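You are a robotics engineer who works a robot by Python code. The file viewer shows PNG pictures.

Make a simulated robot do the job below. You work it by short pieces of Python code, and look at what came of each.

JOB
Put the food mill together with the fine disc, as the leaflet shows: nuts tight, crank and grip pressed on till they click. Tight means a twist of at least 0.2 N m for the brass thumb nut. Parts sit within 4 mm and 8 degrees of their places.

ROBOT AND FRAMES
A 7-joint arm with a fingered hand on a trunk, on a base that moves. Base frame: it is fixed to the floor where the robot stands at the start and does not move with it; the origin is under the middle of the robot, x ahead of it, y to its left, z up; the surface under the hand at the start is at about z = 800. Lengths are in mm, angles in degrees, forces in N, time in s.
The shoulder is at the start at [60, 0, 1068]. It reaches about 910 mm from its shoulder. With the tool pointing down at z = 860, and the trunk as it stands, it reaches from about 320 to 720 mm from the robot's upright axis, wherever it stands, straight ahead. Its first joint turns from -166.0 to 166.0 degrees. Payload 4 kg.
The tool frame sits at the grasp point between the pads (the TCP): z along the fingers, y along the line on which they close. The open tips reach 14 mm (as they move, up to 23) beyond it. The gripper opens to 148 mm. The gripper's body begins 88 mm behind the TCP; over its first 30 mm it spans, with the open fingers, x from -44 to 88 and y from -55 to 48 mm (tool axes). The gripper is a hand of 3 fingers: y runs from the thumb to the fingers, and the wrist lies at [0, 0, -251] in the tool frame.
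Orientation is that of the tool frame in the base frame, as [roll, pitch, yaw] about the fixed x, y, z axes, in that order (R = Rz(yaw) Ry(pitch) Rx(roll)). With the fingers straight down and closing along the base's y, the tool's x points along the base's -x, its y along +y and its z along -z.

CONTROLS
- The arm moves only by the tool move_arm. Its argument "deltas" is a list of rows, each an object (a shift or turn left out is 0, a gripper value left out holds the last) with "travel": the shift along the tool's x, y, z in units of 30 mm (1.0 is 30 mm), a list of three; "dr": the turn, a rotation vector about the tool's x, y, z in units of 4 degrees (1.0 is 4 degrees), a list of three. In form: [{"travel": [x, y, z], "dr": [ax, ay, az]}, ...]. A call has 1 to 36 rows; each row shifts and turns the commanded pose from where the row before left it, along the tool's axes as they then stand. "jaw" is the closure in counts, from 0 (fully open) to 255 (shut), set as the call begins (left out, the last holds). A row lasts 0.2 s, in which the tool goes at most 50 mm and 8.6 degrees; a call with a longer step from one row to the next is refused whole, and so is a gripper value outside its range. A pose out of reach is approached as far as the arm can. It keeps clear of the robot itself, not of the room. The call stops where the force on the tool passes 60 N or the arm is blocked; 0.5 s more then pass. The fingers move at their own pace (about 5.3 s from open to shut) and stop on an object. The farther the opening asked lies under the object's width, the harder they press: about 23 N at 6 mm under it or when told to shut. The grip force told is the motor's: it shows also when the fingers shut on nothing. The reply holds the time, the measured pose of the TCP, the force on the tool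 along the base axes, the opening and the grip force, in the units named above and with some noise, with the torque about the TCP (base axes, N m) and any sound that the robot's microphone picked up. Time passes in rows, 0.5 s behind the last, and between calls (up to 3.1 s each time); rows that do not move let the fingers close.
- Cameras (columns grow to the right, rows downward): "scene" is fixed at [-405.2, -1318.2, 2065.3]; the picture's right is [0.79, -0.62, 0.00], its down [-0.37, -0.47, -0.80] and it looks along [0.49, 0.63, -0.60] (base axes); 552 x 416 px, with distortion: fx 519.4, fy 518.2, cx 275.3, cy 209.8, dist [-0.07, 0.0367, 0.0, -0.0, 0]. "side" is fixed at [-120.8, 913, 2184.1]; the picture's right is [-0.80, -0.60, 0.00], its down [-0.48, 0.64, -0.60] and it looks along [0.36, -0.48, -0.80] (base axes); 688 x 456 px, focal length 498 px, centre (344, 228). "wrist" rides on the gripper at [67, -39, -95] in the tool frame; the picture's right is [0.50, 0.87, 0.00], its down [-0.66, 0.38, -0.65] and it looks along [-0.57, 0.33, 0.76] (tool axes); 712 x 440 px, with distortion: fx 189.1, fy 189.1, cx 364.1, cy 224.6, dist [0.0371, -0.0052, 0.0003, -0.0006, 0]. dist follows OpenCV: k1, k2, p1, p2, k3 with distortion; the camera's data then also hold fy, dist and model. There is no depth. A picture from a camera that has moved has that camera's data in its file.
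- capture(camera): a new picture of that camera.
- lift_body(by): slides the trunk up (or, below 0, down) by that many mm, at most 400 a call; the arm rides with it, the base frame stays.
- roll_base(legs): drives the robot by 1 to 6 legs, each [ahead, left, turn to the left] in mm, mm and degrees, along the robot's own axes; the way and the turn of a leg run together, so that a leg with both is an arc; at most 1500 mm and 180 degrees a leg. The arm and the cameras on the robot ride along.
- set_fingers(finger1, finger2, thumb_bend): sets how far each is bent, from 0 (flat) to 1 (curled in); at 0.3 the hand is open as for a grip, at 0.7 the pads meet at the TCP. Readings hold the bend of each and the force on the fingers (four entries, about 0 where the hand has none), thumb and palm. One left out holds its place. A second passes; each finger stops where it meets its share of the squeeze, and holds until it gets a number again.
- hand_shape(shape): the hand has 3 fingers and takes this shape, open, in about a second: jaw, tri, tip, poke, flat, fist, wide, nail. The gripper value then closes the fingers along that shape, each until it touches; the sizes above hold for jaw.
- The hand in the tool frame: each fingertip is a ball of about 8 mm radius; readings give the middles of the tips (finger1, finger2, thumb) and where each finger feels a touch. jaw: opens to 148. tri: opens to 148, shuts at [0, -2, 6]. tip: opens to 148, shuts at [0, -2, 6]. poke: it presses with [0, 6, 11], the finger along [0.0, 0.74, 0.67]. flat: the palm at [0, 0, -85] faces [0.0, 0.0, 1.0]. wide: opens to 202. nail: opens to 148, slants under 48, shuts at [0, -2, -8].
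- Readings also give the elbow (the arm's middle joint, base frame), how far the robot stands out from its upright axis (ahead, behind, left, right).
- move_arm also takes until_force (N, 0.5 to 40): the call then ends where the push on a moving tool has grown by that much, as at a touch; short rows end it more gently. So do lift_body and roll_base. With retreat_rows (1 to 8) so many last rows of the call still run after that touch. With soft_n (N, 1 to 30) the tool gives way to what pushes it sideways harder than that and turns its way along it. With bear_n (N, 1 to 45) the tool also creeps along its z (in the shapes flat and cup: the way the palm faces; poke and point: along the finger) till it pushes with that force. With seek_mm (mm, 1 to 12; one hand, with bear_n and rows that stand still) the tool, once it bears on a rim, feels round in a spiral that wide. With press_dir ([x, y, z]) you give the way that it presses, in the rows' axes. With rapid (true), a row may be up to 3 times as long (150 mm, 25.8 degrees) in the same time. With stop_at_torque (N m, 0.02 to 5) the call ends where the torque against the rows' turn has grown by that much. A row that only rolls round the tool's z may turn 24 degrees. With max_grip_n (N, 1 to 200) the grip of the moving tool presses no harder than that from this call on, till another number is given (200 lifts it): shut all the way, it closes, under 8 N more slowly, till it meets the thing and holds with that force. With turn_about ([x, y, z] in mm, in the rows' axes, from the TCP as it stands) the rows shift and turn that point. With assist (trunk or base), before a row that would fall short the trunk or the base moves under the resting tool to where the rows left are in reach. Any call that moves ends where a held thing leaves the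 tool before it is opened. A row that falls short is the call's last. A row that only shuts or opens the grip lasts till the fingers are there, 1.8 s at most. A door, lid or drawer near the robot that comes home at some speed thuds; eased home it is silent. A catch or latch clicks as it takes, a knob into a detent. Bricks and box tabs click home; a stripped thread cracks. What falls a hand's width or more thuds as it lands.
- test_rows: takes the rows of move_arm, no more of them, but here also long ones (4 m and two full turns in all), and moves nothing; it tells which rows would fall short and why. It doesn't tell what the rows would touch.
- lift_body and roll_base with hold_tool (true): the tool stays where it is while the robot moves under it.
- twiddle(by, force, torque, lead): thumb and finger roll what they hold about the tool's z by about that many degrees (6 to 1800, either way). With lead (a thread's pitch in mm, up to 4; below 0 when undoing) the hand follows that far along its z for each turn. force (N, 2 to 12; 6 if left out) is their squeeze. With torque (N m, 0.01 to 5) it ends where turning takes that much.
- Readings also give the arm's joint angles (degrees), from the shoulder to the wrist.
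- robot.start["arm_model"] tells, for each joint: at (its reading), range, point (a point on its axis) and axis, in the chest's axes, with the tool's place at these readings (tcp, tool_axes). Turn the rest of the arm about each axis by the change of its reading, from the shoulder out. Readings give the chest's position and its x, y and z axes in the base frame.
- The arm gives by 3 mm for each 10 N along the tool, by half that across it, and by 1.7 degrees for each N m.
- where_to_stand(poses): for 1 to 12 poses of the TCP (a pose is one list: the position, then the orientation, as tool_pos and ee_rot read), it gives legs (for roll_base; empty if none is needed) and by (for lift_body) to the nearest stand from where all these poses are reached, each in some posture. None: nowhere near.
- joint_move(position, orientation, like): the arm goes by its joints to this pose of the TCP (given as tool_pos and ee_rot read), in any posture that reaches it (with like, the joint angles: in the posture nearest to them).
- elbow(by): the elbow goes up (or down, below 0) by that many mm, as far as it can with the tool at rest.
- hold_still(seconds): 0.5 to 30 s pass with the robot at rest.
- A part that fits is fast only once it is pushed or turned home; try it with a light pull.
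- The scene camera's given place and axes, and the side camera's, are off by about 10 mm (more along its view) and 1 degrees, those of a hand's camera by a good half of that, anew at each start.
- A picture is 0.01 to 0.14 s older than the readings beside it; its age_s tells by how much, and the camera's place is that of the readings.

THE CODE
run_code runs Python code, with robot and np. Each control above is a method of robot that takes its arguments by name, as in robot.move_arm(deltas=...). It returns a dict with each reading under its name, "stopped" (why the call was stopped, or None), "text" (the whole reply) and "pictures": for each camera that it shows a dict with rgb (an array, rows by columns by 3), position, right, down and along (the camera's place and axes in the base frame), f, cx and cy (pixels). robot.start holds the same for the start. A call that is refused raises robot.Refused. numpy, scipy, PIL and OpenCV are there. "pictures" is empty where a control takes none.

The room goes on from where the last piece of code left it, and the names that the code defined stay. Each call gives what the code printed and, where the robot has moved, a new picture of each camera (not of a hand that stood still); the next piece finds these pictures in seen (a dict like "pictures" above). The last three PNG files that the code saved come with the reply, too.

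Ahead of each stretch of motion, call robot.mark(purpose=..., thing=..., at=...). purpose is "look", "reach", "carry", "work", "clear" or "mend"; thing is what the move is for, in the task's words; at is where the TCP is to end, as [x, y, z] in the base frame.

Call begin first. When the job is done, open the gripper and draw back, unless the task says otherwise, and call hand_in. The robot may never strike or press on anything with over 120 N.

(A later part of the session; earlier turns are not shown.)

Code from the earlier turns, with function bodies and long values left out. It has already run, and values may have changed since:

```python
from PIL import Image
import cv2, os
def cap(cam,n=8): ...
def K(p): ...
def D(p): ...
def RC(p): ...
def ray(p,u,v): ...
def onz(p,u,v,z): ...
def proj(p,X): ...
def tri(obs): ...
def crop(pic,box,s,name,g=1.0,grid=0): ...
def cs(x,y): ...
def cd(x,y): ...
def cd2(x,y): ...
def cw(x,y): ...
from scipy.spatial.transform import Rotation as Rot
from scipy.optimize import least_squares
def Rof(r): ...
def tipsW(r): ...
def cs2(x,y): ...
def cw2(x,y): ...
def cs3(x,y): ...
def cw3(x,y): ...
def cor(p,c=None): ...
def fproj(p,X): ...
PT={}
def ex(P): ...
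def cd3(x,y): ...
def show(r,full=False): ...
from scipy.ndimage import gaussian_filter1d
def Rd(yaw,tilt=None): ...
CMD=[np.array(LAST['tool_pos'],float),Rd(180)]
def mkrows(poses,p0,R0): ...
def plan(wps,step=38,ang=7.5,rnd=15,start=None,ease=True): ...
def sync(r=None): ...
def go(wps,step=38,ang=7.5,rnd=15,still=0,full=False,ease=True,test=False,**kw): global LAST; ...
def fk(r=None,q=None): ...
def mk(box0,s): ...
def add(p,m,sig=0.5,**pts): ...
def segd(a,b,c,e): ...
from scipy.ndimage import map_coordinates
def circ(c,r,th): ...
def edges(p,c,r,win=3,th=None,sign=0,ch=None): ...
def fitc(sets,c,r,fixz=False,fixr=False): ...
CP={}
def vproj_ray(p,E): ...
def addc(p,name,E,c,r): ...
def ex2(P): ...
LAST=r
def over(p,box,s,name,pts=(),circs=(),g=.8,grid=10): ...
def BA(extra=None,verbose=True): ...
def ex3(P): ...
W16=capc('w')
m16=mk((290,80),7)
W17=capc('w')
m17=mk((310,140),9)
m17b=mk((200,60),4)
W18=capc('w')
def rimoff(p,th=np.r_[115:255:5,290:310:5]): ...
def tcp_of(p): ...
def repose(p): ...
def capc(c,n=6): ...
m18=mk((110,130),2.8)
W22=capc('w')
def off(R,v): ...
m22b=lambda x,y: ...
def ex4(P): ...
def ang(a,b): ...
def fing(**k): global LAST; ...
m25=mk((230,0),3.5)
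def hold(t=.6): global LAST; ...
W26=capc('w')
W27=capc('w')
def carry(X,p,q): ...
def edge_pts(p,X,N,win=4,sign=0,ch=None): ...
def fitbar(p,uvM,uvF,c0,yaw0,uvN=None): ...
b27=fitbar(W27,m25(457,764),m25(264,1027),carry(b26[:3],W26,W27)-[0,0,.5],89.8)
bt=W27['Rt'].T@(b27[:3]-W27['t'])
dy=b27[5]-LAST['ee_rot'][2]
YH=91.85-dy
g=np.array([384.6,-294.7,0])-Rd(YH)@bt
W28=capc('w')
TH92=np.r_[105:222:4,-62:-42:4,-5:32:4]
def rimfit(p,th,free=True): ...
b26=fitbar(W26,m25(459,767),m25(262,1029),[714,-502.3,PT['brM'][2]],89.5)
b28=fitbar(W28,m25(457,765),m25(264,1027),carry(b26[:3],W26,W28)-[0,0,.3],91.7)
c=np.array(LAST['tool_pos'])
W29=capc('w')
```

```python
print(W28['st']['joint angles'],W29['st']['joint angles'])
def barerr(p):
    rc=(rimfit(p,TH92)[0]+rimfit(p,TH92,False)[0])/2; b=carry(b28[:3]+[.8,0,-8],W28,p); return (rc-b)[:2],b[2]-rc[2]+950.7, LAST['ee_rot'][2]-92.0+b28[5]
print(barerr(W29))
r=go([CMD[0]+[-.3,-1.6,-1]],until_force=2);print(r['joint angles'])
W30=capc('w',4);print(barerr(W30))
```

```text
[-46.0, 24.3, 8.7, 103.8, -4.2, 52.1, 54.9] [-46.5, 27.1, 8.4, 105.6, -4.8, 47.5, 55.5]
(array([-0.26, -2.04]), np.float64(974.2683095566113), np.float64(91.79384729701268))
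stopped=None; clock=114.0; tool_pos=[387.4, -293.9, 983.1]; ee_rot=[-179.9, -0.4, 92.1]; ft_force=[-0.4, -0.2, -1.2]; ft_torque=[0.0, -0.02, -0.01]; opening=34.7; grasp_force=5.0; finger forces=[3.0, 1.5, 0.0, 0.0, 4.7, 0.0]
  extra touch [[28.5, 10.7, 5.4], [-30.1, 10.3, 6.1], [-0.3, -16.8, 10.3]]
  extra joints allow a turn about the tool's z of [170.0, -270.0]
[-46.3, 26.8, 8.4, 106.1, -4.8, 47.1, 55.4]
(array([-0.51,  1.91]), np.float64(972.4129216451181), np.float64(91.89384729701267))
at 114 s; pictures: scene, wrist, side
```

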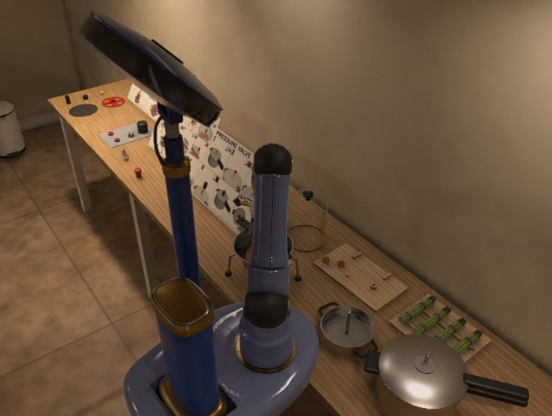

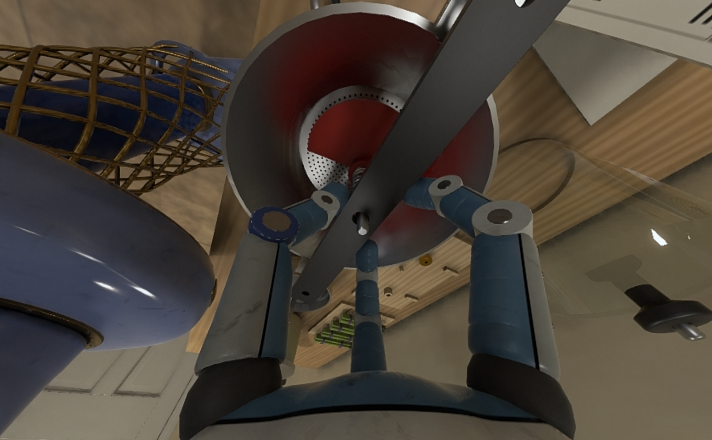

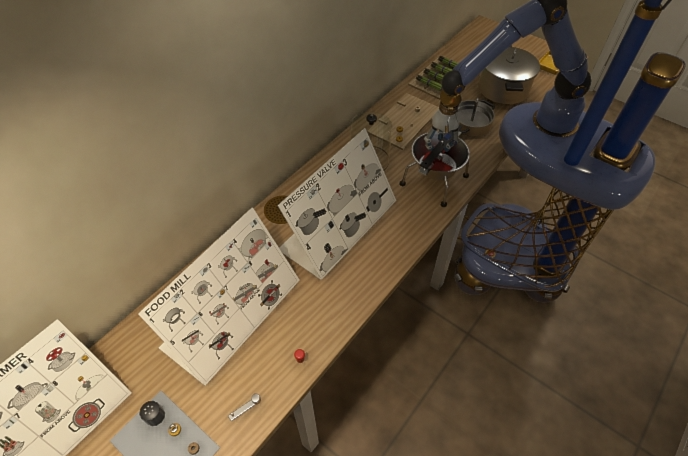

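```python
c=CMD[0].copy()
r=go([c+[-.1,1.3,0],c+[-.1,1.3,-9]],step=1.5,rnd=0,ease=False,until_force=2.5)
W31=capc('w',4);print(barerr(W31),CMD[0])
over(W31,(230,0,600,320),3.5,'a.png',[carry(b28[:3],W28,W31),PT['studLtop'],PT['studRtop']],g=.6,grid=20)
```

```text
stopped=stopped in row 6: the force on the tool changed by as much as was asked; the commanded pose now lies on the row's line, as far along as the tool got; clock=115.7; tool_pos=[386.0, -292.3, 979.4]; ee_rot=[-179.9, -0.4, 91.9]; ft_force=[0.2, -1.4, -0.3]; ft_torque=[0.01, -0.01, 0.02]; opening=34.6; grasp_force=4.4; finger forces=[3.3, 1.5, 0.1, 0.1, 4.7, 0.0]
  extra touch [[28.7, 10.9, 5.8], [-30.1, 10.4, 5.5], [0.3, -17.3, 10.0]]
  extra joints allow a turn about the tool's z of [170.0, -270.0]
  extra stopped in row 6 the force on the tool changed by as much as was asked; the commanded pose now lies on the row's line, as far along as the tool got
(array([-0.18, -1.06]), np.float64(969.1674628809266), np.float64(91.69384729701268)) [ 386.  -292.3  979.4]
at 116 s; pictures: scene, wrist, side, a.png
```

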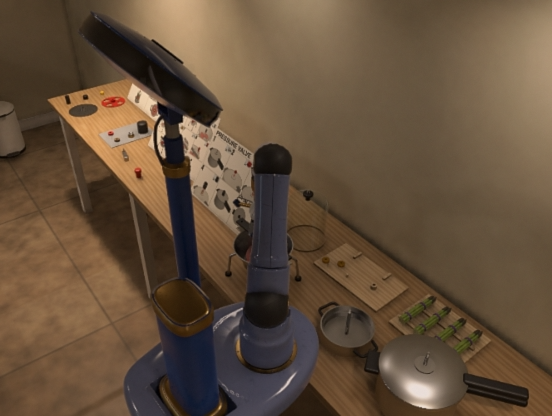

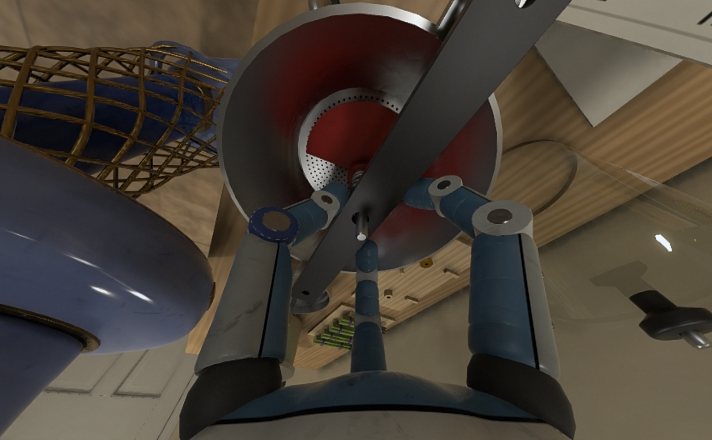

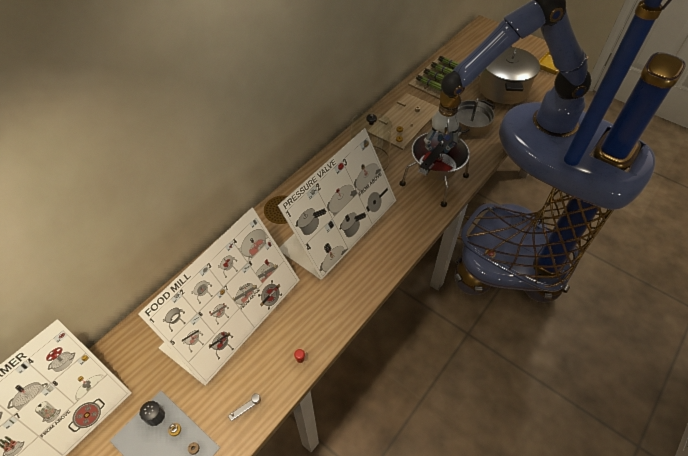

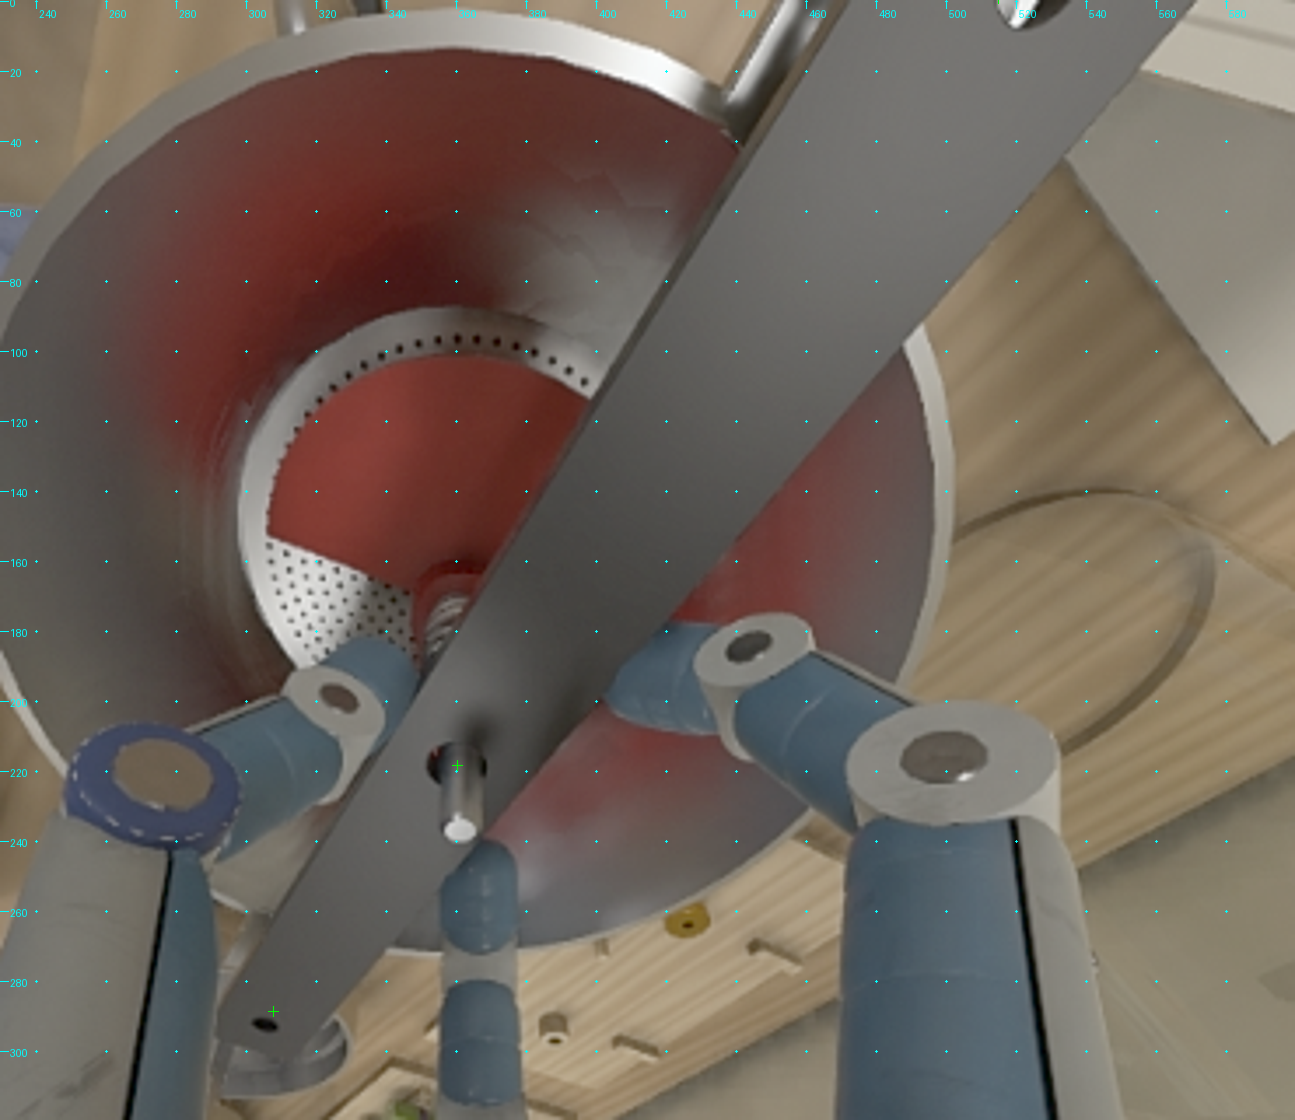

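```python
def side_by_side(ps,box,s,name,g=.6):
    ims=[]
    for p in ps: crop(p,box,s,'t_.png',g,10);ims.append(np.array(Image.open('t_.png')))
    os.remove('t_.png');Image.fromarray(np.hstack(ims)).save(name)
side_by_side([W29,W30,W31],(495,0,550,30),9,'a.png')
side_by_side([W29,W30,W31],(283,265,333,310),10,'b.png')
D31=capc('d');crop(D31,(405,115,475,185),14,'c.png',.6,10)
```

```text
at 116 s; pictures: a.png, b.png, c.png
```

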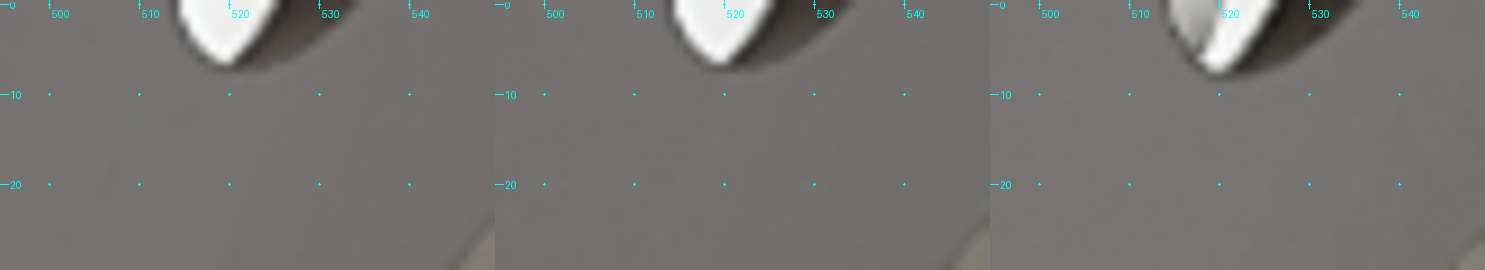

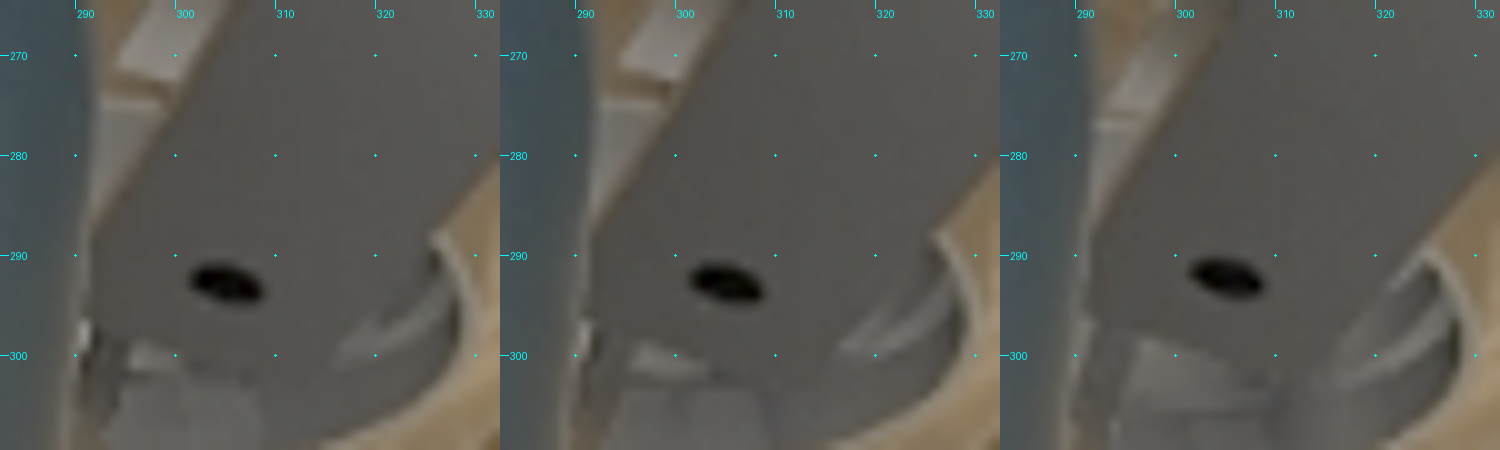

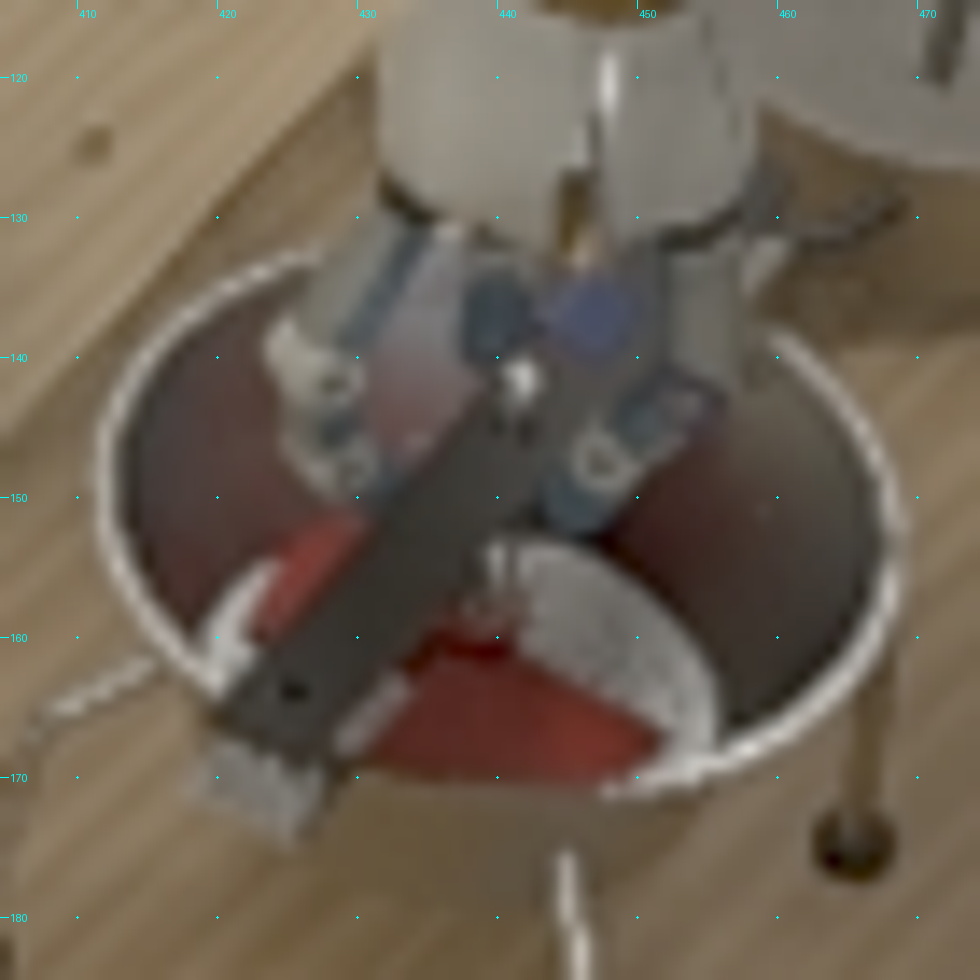

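```python
c=CMD[0].copy()
r=go([c+[0,-.4,-1.5],c+[0,-.4,-21]],step=2,rnd=0,ease=False,until_force=3.5)
W32=capc('w',4);print(barerr(W32),CMD[0])
over(W32,(230,0,600,320),3.5,'a.png',[carry(b28[:3],W28,W32),PT['studLtop'],PT['studRtop']],g=.6,grid=20)
```

```text
stopped=None; clock=118.2; tool_pos=[386.6, -291.8, 960.1]; ee_rot=[-179.9, -0.4, 91.9]; ft_force=[0.6, 0.0, 2.4]; ft_torque=[-0.07, 0.08, 0.02]; opening=34.6; grasp_force=5.2; finger forces=[3.5, 1.7, 0.0, 0.1, 5.0, 0.1]
  extra touch [[28.2, 11.2, 5.0], [-31.0, 11.6, 6.0], [0.2, -16.8, 9.6]]
  extra joints allow a turn about the tool's z of [170.0, -270.0]
(array([0.54, 0.21]), np.float64(949.6818069035461), np.float64(91.69384729701268)) [ 386.  -292.7  958.4]
at 118 s; pictures: scene, wrist, side, a.png
```

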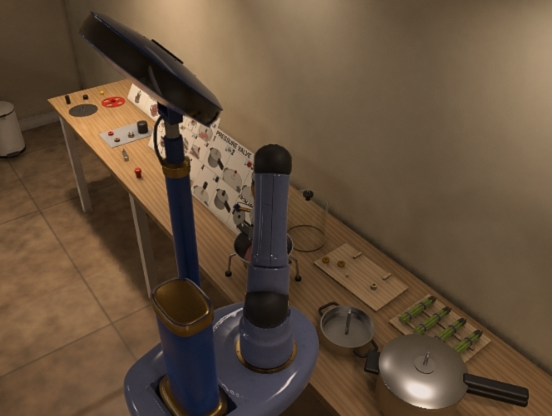

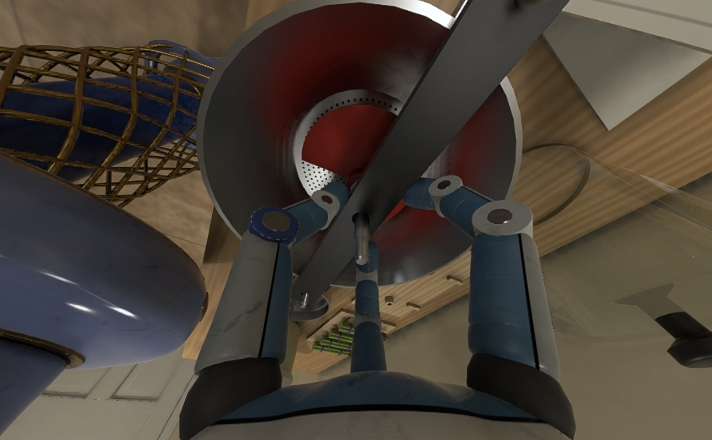

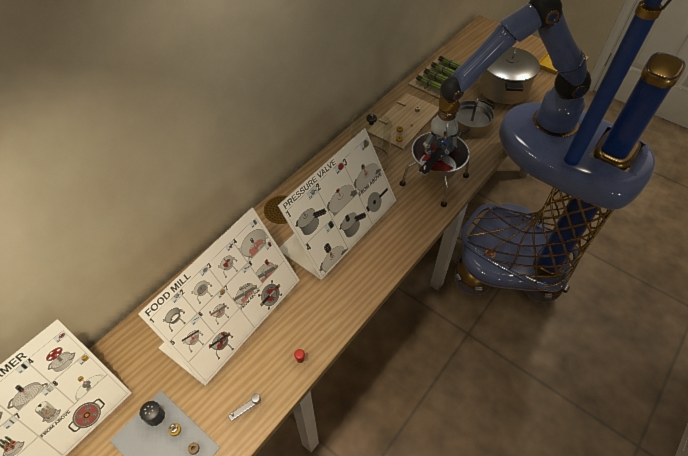

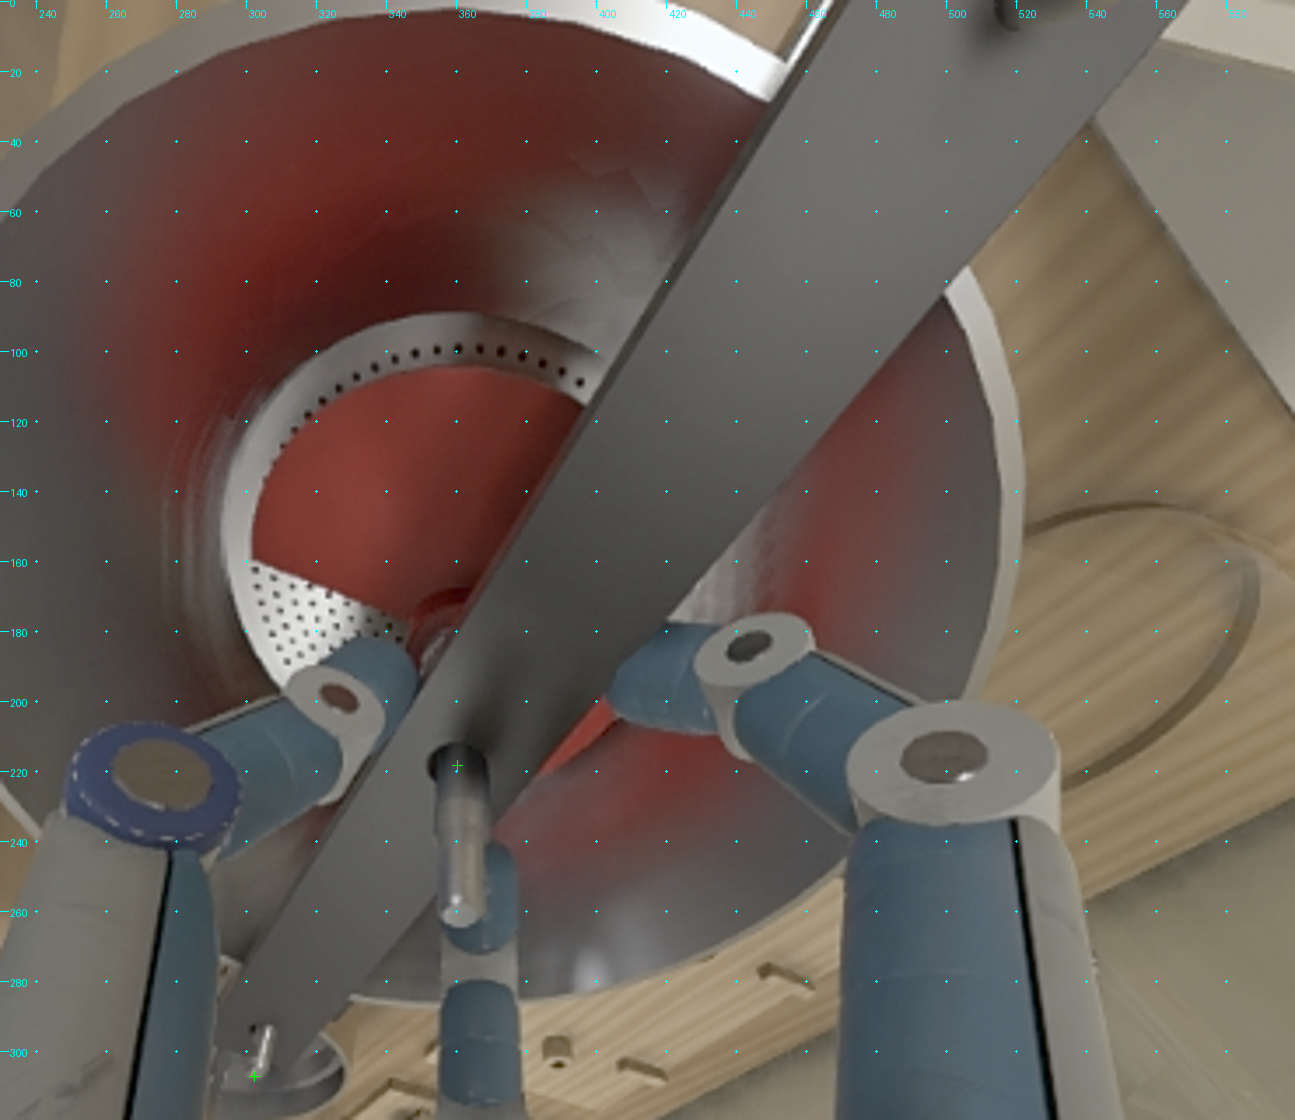

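```python
w=cor(W17)
pts=[m17b(*p) for p in [(962,488),(1102,462),(1020,538),(1045,421),(990,440),(1075,515),(1090,432),(972,520)]]
print(fitc([(W17,pts)],PT['nut2'],14,True))
for z in (816,818,820): print(z,np.linalg.norm(onz(w,*m17b(1030,404),z)[:2]-PT['nut2'][:2]),np.linalg.norm(onz(cor(W18),*m18(1240,143),z)[:2]-PT['nut1'][:2]))
robot.mark(purpose='clear',thing='bridge',at=[390,-294,1040])
r=go([],still=3,jaw=150)
r=go([(CMD[0]+[0,0,30],Rd(YH)),([390,-294,1040],Rd(118))],step=26)
W33=capc('w');D33=capc('d')
over(W33,(200,0,560,320),3.5,'a.png',[PT['studLtop'],PT['studRtop']]+[[*PT[k][:2],958.7] for k in('studL','studR')],g=.6,grid=20)
crop(D33,(405,115,475,185),12,'c.png',.6,10)
```

```text
(array([ 629.63, -430.21,  826.35,   13.83]), 0.2309942017067419, 8)
816 11.943504689000958 13.670513903709445
818 12.830377224701904 15.319671265939032
820 13.783851335520382 17.15092295155564
stopped=None; clock=120.8; tool_pos=[386.0, -291.8, 959.8]; ee_rot=[-179.9, -0.4, 91.9]; ft_force=[-0.3, 1.1, 0.0]; ft_torque=[0.01, 0.0, 0.02]; opening=62.9; grasp_force=0.1; finger forces=[0.0, 0.0, 0.1, 0.0, 0.0, 0.0]
  extra mean force [0.02, 0.06, 0.12]
  extra joints allow a turn about the tool's z of [170.0, -270.0]
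stopped=None; clock=122.6; tool_pos=[389.5, -294.3, 1041.1]; ee_rot=[179.9, 0.0, 117.7]; ft_force=[0.2, 0.1, -0.2]; ft_torque=[-0.01, -0.02, 0.03]; opening=62.4; grasp_force=0.0; finger forces=[0.0, 0.0, 0.0, 0.0, 0.0, 0.0]
  extra joints allow a turn about the tool's z of [200.0, -250.0]
at 123 s; pictures: scene, wrist, side, a.png, c.png
```

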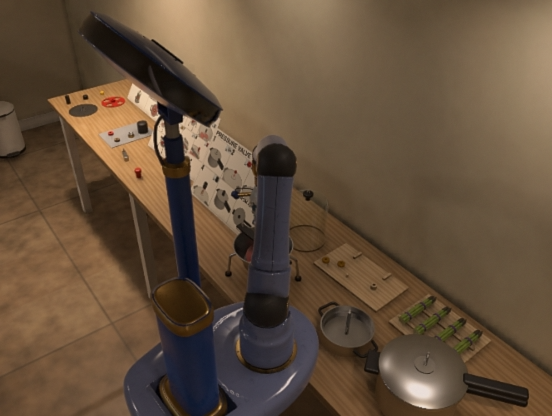

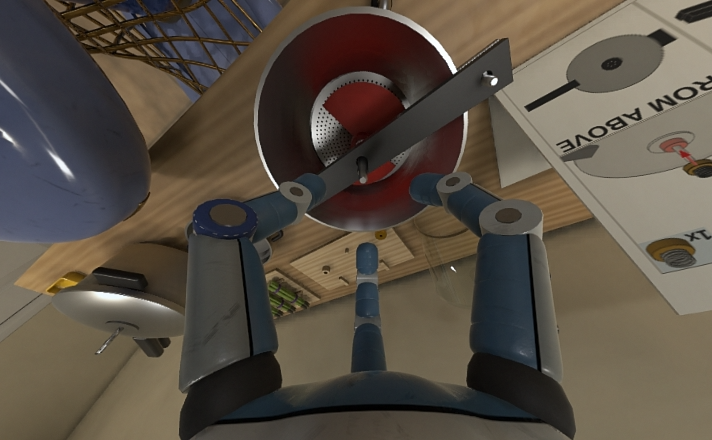

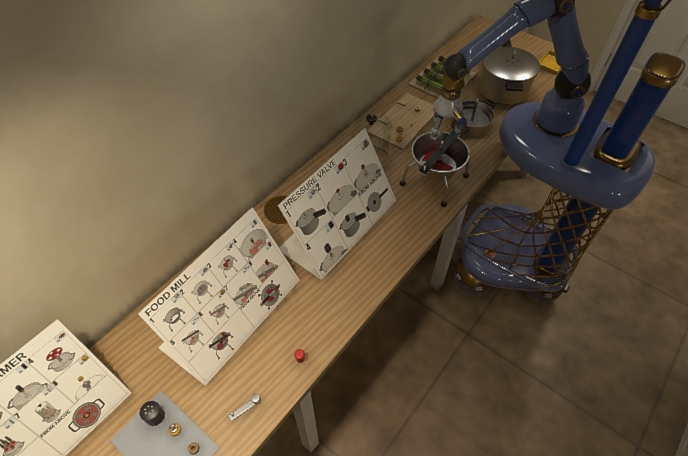

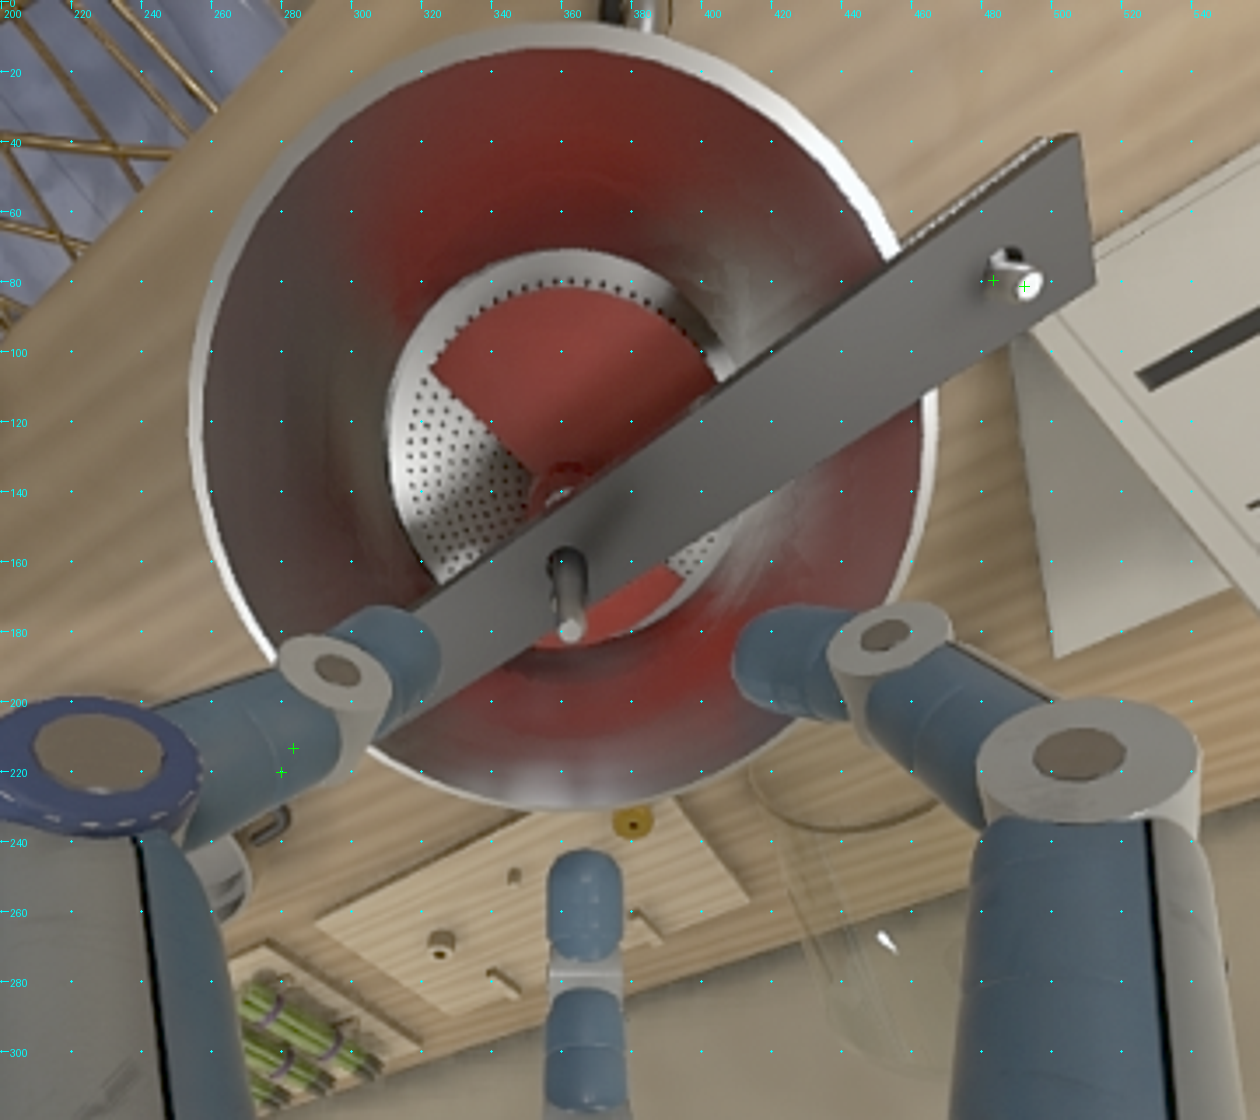

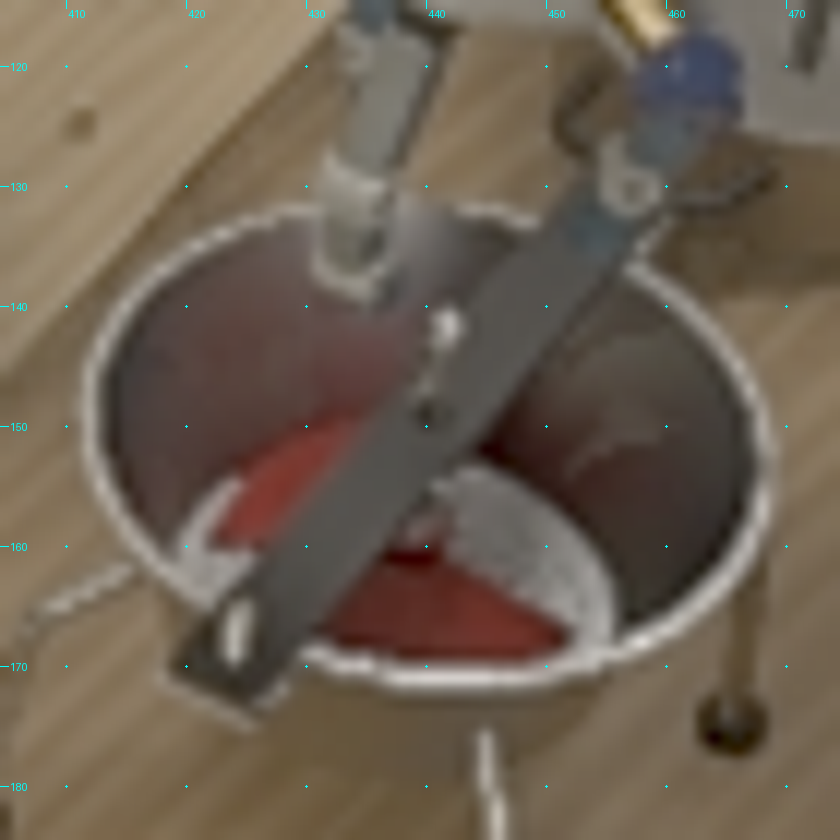

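```python
m33=mk((200,0),3.5);w=cor(W33)
ub=np.array([np.cos(np.radians(91.88)),np.sin(np.radians(91.88)),0]);vb=np.array([-ub[1],ub[0],0])
def bowl(X): d_=np.array(X)-[*CP['rim'][:2],0];return np.array([d_@ub,d_@vb])
print([bowl(onz(w,*m33(*p),958.7)) for p in [(1079,133),(1097,281),(566,566),(1012,247)]],bowl(onz(w,*m33(1029,287),971.6)),bowl(onz(w,*m33(570,630),993.6)))
print(rimfit(W33,np.r_[110:240:4,-40:0:4,20:70:4])[:3])
crop(W33,(460,30,525,100),14,'c.png',.7,10)
n1=PT['nut1']
robot.mark(purpose='reach',thing='brass thumb nut',at=[n1[0],n1[1],828.5])
r=robot.hand_shape(shape='tip');LAST=r;show(r,1)
```

```text
[array([129.77,  14.54]), array([130.04, -12.53]), array([1.04, 0.96]), array([116.29,   3.88])] [112.8   -0.46] [ 1.21 -0.68]
(array([ 384.18, -295.62,  951.55]), 0.11, 54)
stopped=None; clock=123.5; tool_pos=[389.5, -294.2, 1040.8]; ee_rot=[179.8, 0.0, 117.6]; ft_force=[-0.5, 0.1, 0.8]; ft_torque=[-0.01, -0.02, 0.01]; opening=140.3; grasp_force=0.1; finger forces=[0.0, 0.0, 0.1, 0.1, 0.0, 0.0]; fingertips=[[69.9, 40.5, 6.7], [-69.5, 40.4, 6.1], [-0.4, -79.8, 6.4]]; joint angles=[-41.3, 22.2, 14.2, 102.5, -6.5, 56.0, 30.9]; elbow=[233.3, -536.4, 1440.8]; robot x, y, heading=[62.2, -650.9, 0.6]; chest position=[61.1, -653.0, 1143.9]; trunk travel left (down, up)=[-578.0, 12.0]; bend=[0.31, 0.31, 0.32]
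at 124 s; pictures: scene, wrist, side, c.png
```

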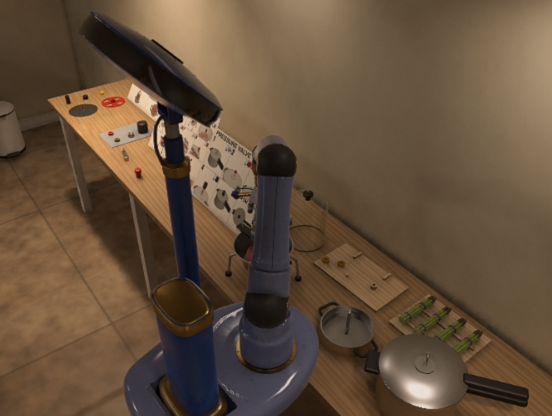

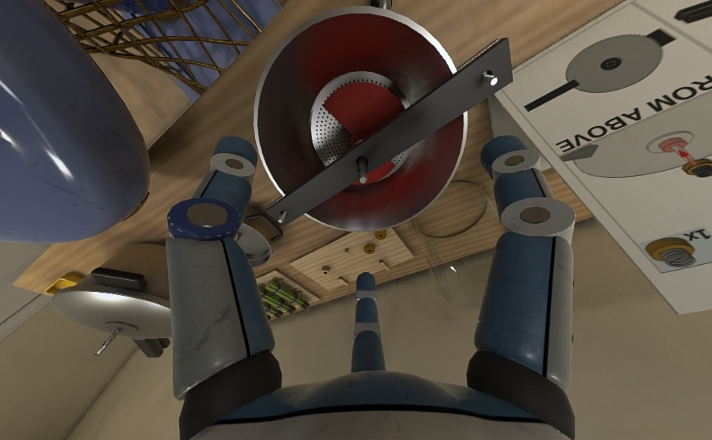

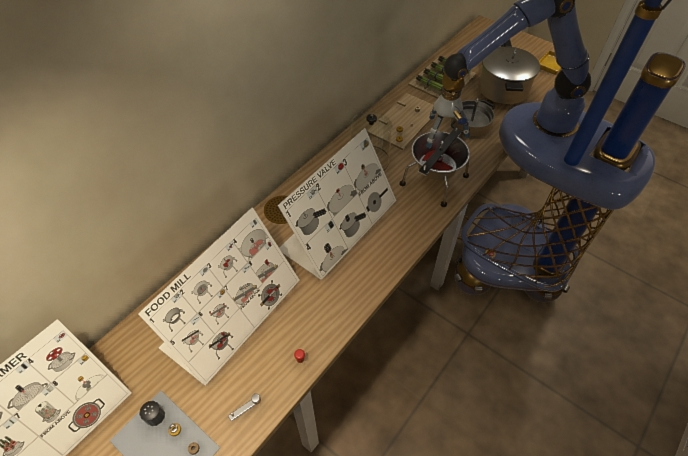

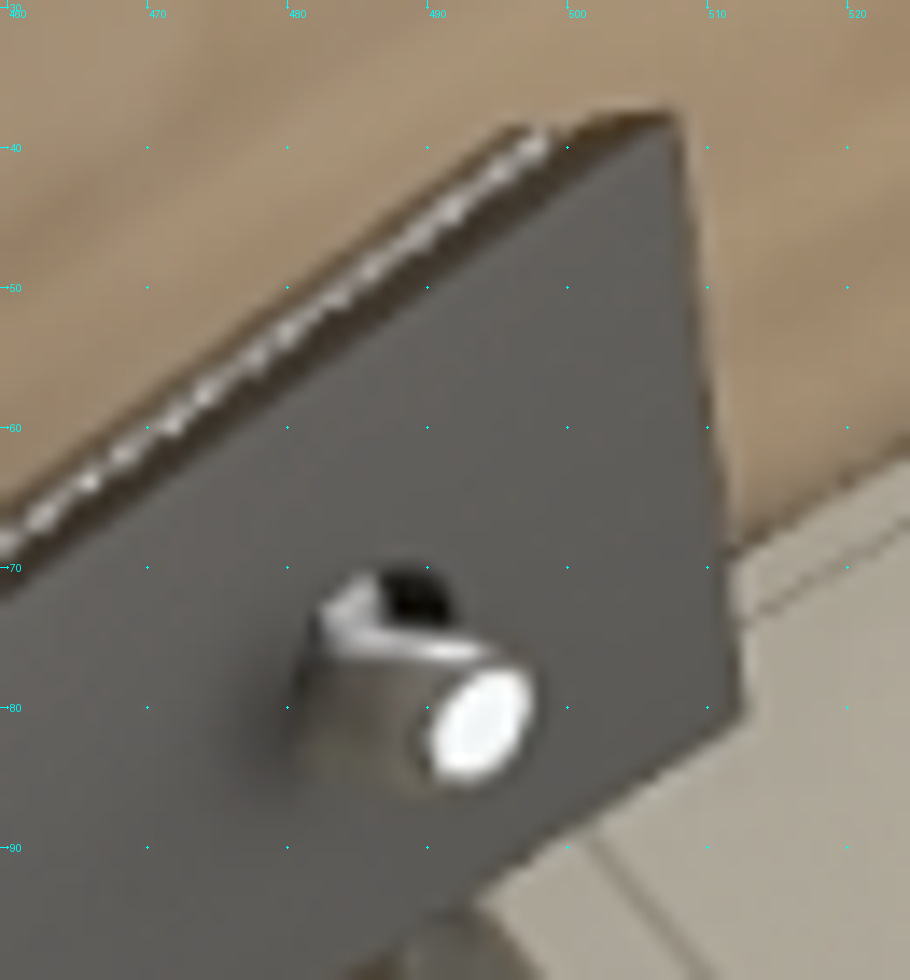

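```python
add(W33,m33,.4,studLtop=(1029,287),nut2=(633,825),sock=(440,952))
addc(W33,'rim',rimfit(W33,np.r_[110:240:4,-40:0:4,20:70:4])[3],[0,0,0],0)
CMD[0]=(CMD[0]+LAST['tool_pos'])/2;CMD[1]=Rof(LAST)
r=go([([530,-370,1020],Rd(142)),([n1[0]-4,n1[1],930],Rd(150)),[n1[0],n1[1],856]],step=26,rnd=20,jaw=190,full=True)
W34=capc('w')
over(W34,(310,140,430,250),9,'a.png',[n1,PT['nut2']],[[*n1,13.8]],g=.8)
```

```text
stopped=None; clock=127.3; tool_pos=[598.9, -381.9, 854.5]; ee_rot=[-179.9, -0.4, 150.0]; ft_force=[0.7, 0.3, 0.0]; ft_torque=[0.0, 0.0, 0.0]; opening=37.9; grasp_force=0.1; finger forces=[0.0, 0.1, 0.1, 0.0, 0.1, 0.0]; fingertips=[[22.7, 14.1, 6.3], [-22.6, 12.4, 5.6], [0.7, -27.3, 5.8]]; joint angles=[-20.6, 55.3, 13.2, 80.6, -14.7, 46.1, -21.1]; elbow=[396.3, -538.6, 1305.0]; robot x, y, heading=[62.2, -650.9, 0.6]; chest position=[61.2, -653.0, 1143.9]; trunk travel left (down, up)=[-578.0, 12.0]; bend=[0.6, 0.6, 0.6]
  extra joints allow a turn about the tool's z of [240.0, -180.0]
at 127 s; pictures: scene, wrist, side, a.png
```

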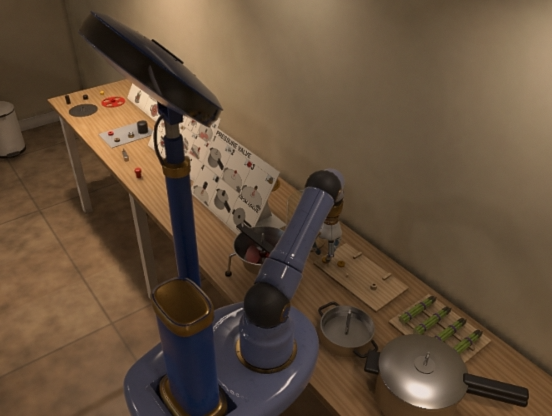

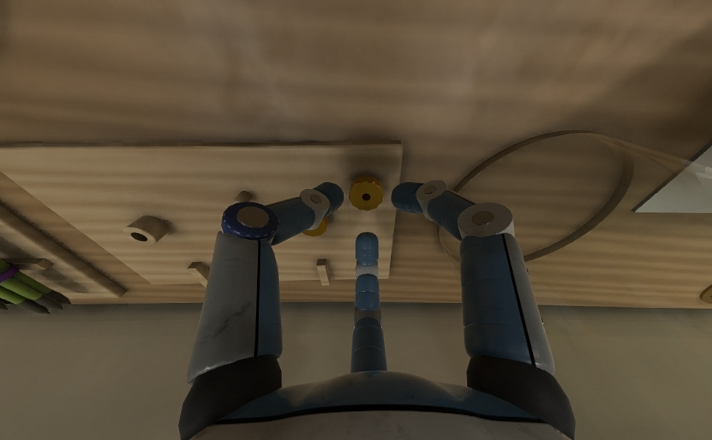

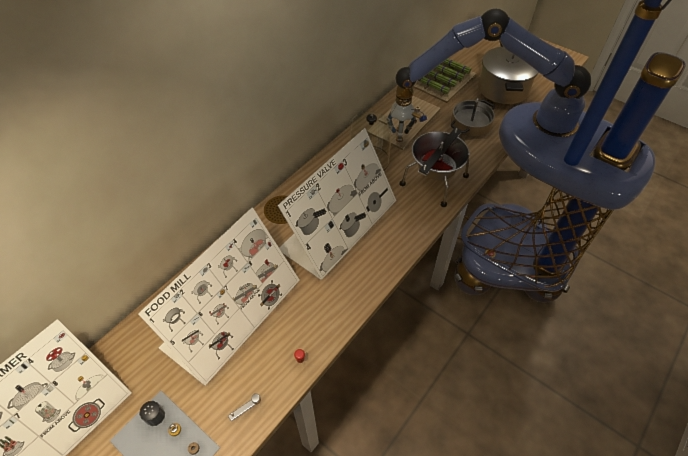

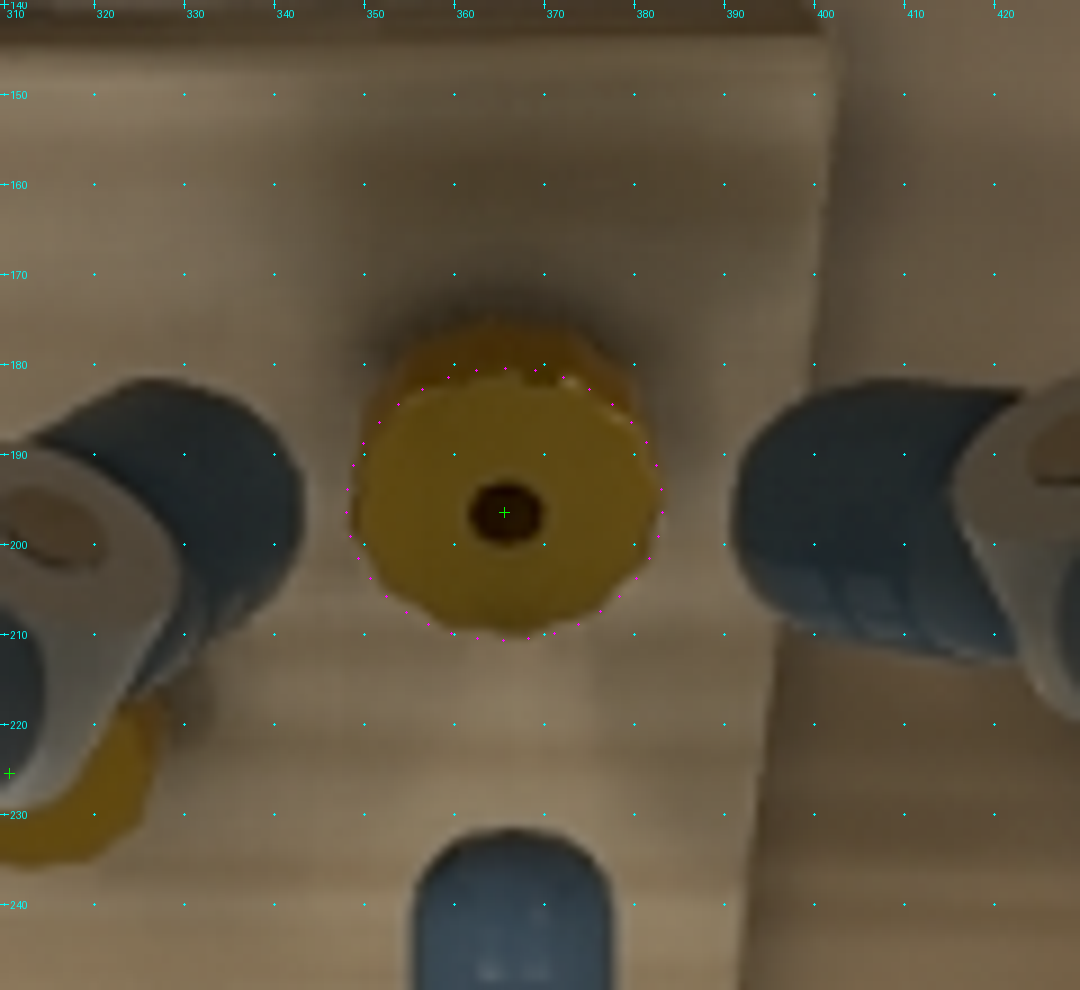

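```python
add(W34,m17,.35,nut1=(506,514),boardNL=(832,36))
print([ (z,np.linalg.norm(onz(cor(W34),*m17(503,321),z)[:2]-n1[:2]).round(1)) for z in (814,816,818)])
CMD[0]=(CMD[0]+LAST['tool_pos'])/2;CMD[1]=Rot.from_matrix([Rof(LAST),CMD[1]]).mean().as_matrix()
r=go([([n1[0]+.2,n1[1]+.2,828.8],Rd(150))],step=9,until_force=2.5)
if not r['stopped'] and max(r['finger forces'])<.5 and r['tool_pos'][2]<830.3:
    r=go([],still=4,jaw=255,max_grip_n=6,full=True)
W35=capc('w')
over(W35,(310,160,430,270),9,'a.png',[n1,PT['nut2']],[[*n1,13.8]],g=.6)
```

```text
[(814, np.float64(11.9)), (816, np.float64(12.9)), (818, np.float64(13.9))]
stopped=None; clock=128.9; tool_pos=[599.3, -382.1, 828.2]; ee_rot=[-179.8, 0.1, 150.1]; ft_force=[0.7, 0.5, 0.6]; ft_torque=[-0.03, 0.01, 0.0]; opening=37.9; grasp_force=0.1; finger forces=[0.0, 0.0, 0.1, 0.0, 0.1, 0.0]
  extra joints allow a turn about the tool's z of [240.0, -180.0]
stopped=None; clock=130.7; tool_pos=[599.2, -382.1, 828.0]; ee_rot=[-179.8, 0.0, 149.9]; ft_force=[-1.1, 0.9, 0.1]; ft_torque=[0.0, -0.02, -0.01]; opening=21.8; grasp_force=4.6; finger forces=[3.3, 3.6, 0.0, 0.0, 3.5, 0.0]; fingertips=[[15.8, 10.0, 6.0], [-17.2, 9.9, 6.3], [0.0, -16.5, 5.1]]; joint angles=[-21.4, 58.4, 12.3, 79.7, -15.5, 43.7, -20.5]; elbow=[400.6, -532.7, 1290.3]; robot x, y, heading=[62.2, -650.9, 0.6]; chest position=[61.3, -653.0, 1143.9]; trunk travel left (down, up)=[-578.0, 12.0]; bend=[0.64, 0.64, 0.65]
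  extra mean force [-0.03, 0.11, 0.32]
  extra touch [[9.9, 7.6, 5.9], [-11.7, 6.3, 5.8], [-2.0, -11.2, 6.9]]
  extra joints allow a turn about the tool's z of [240.0, -180.0]
at 131 s; pictures: scene, wrist, side, a.png
```

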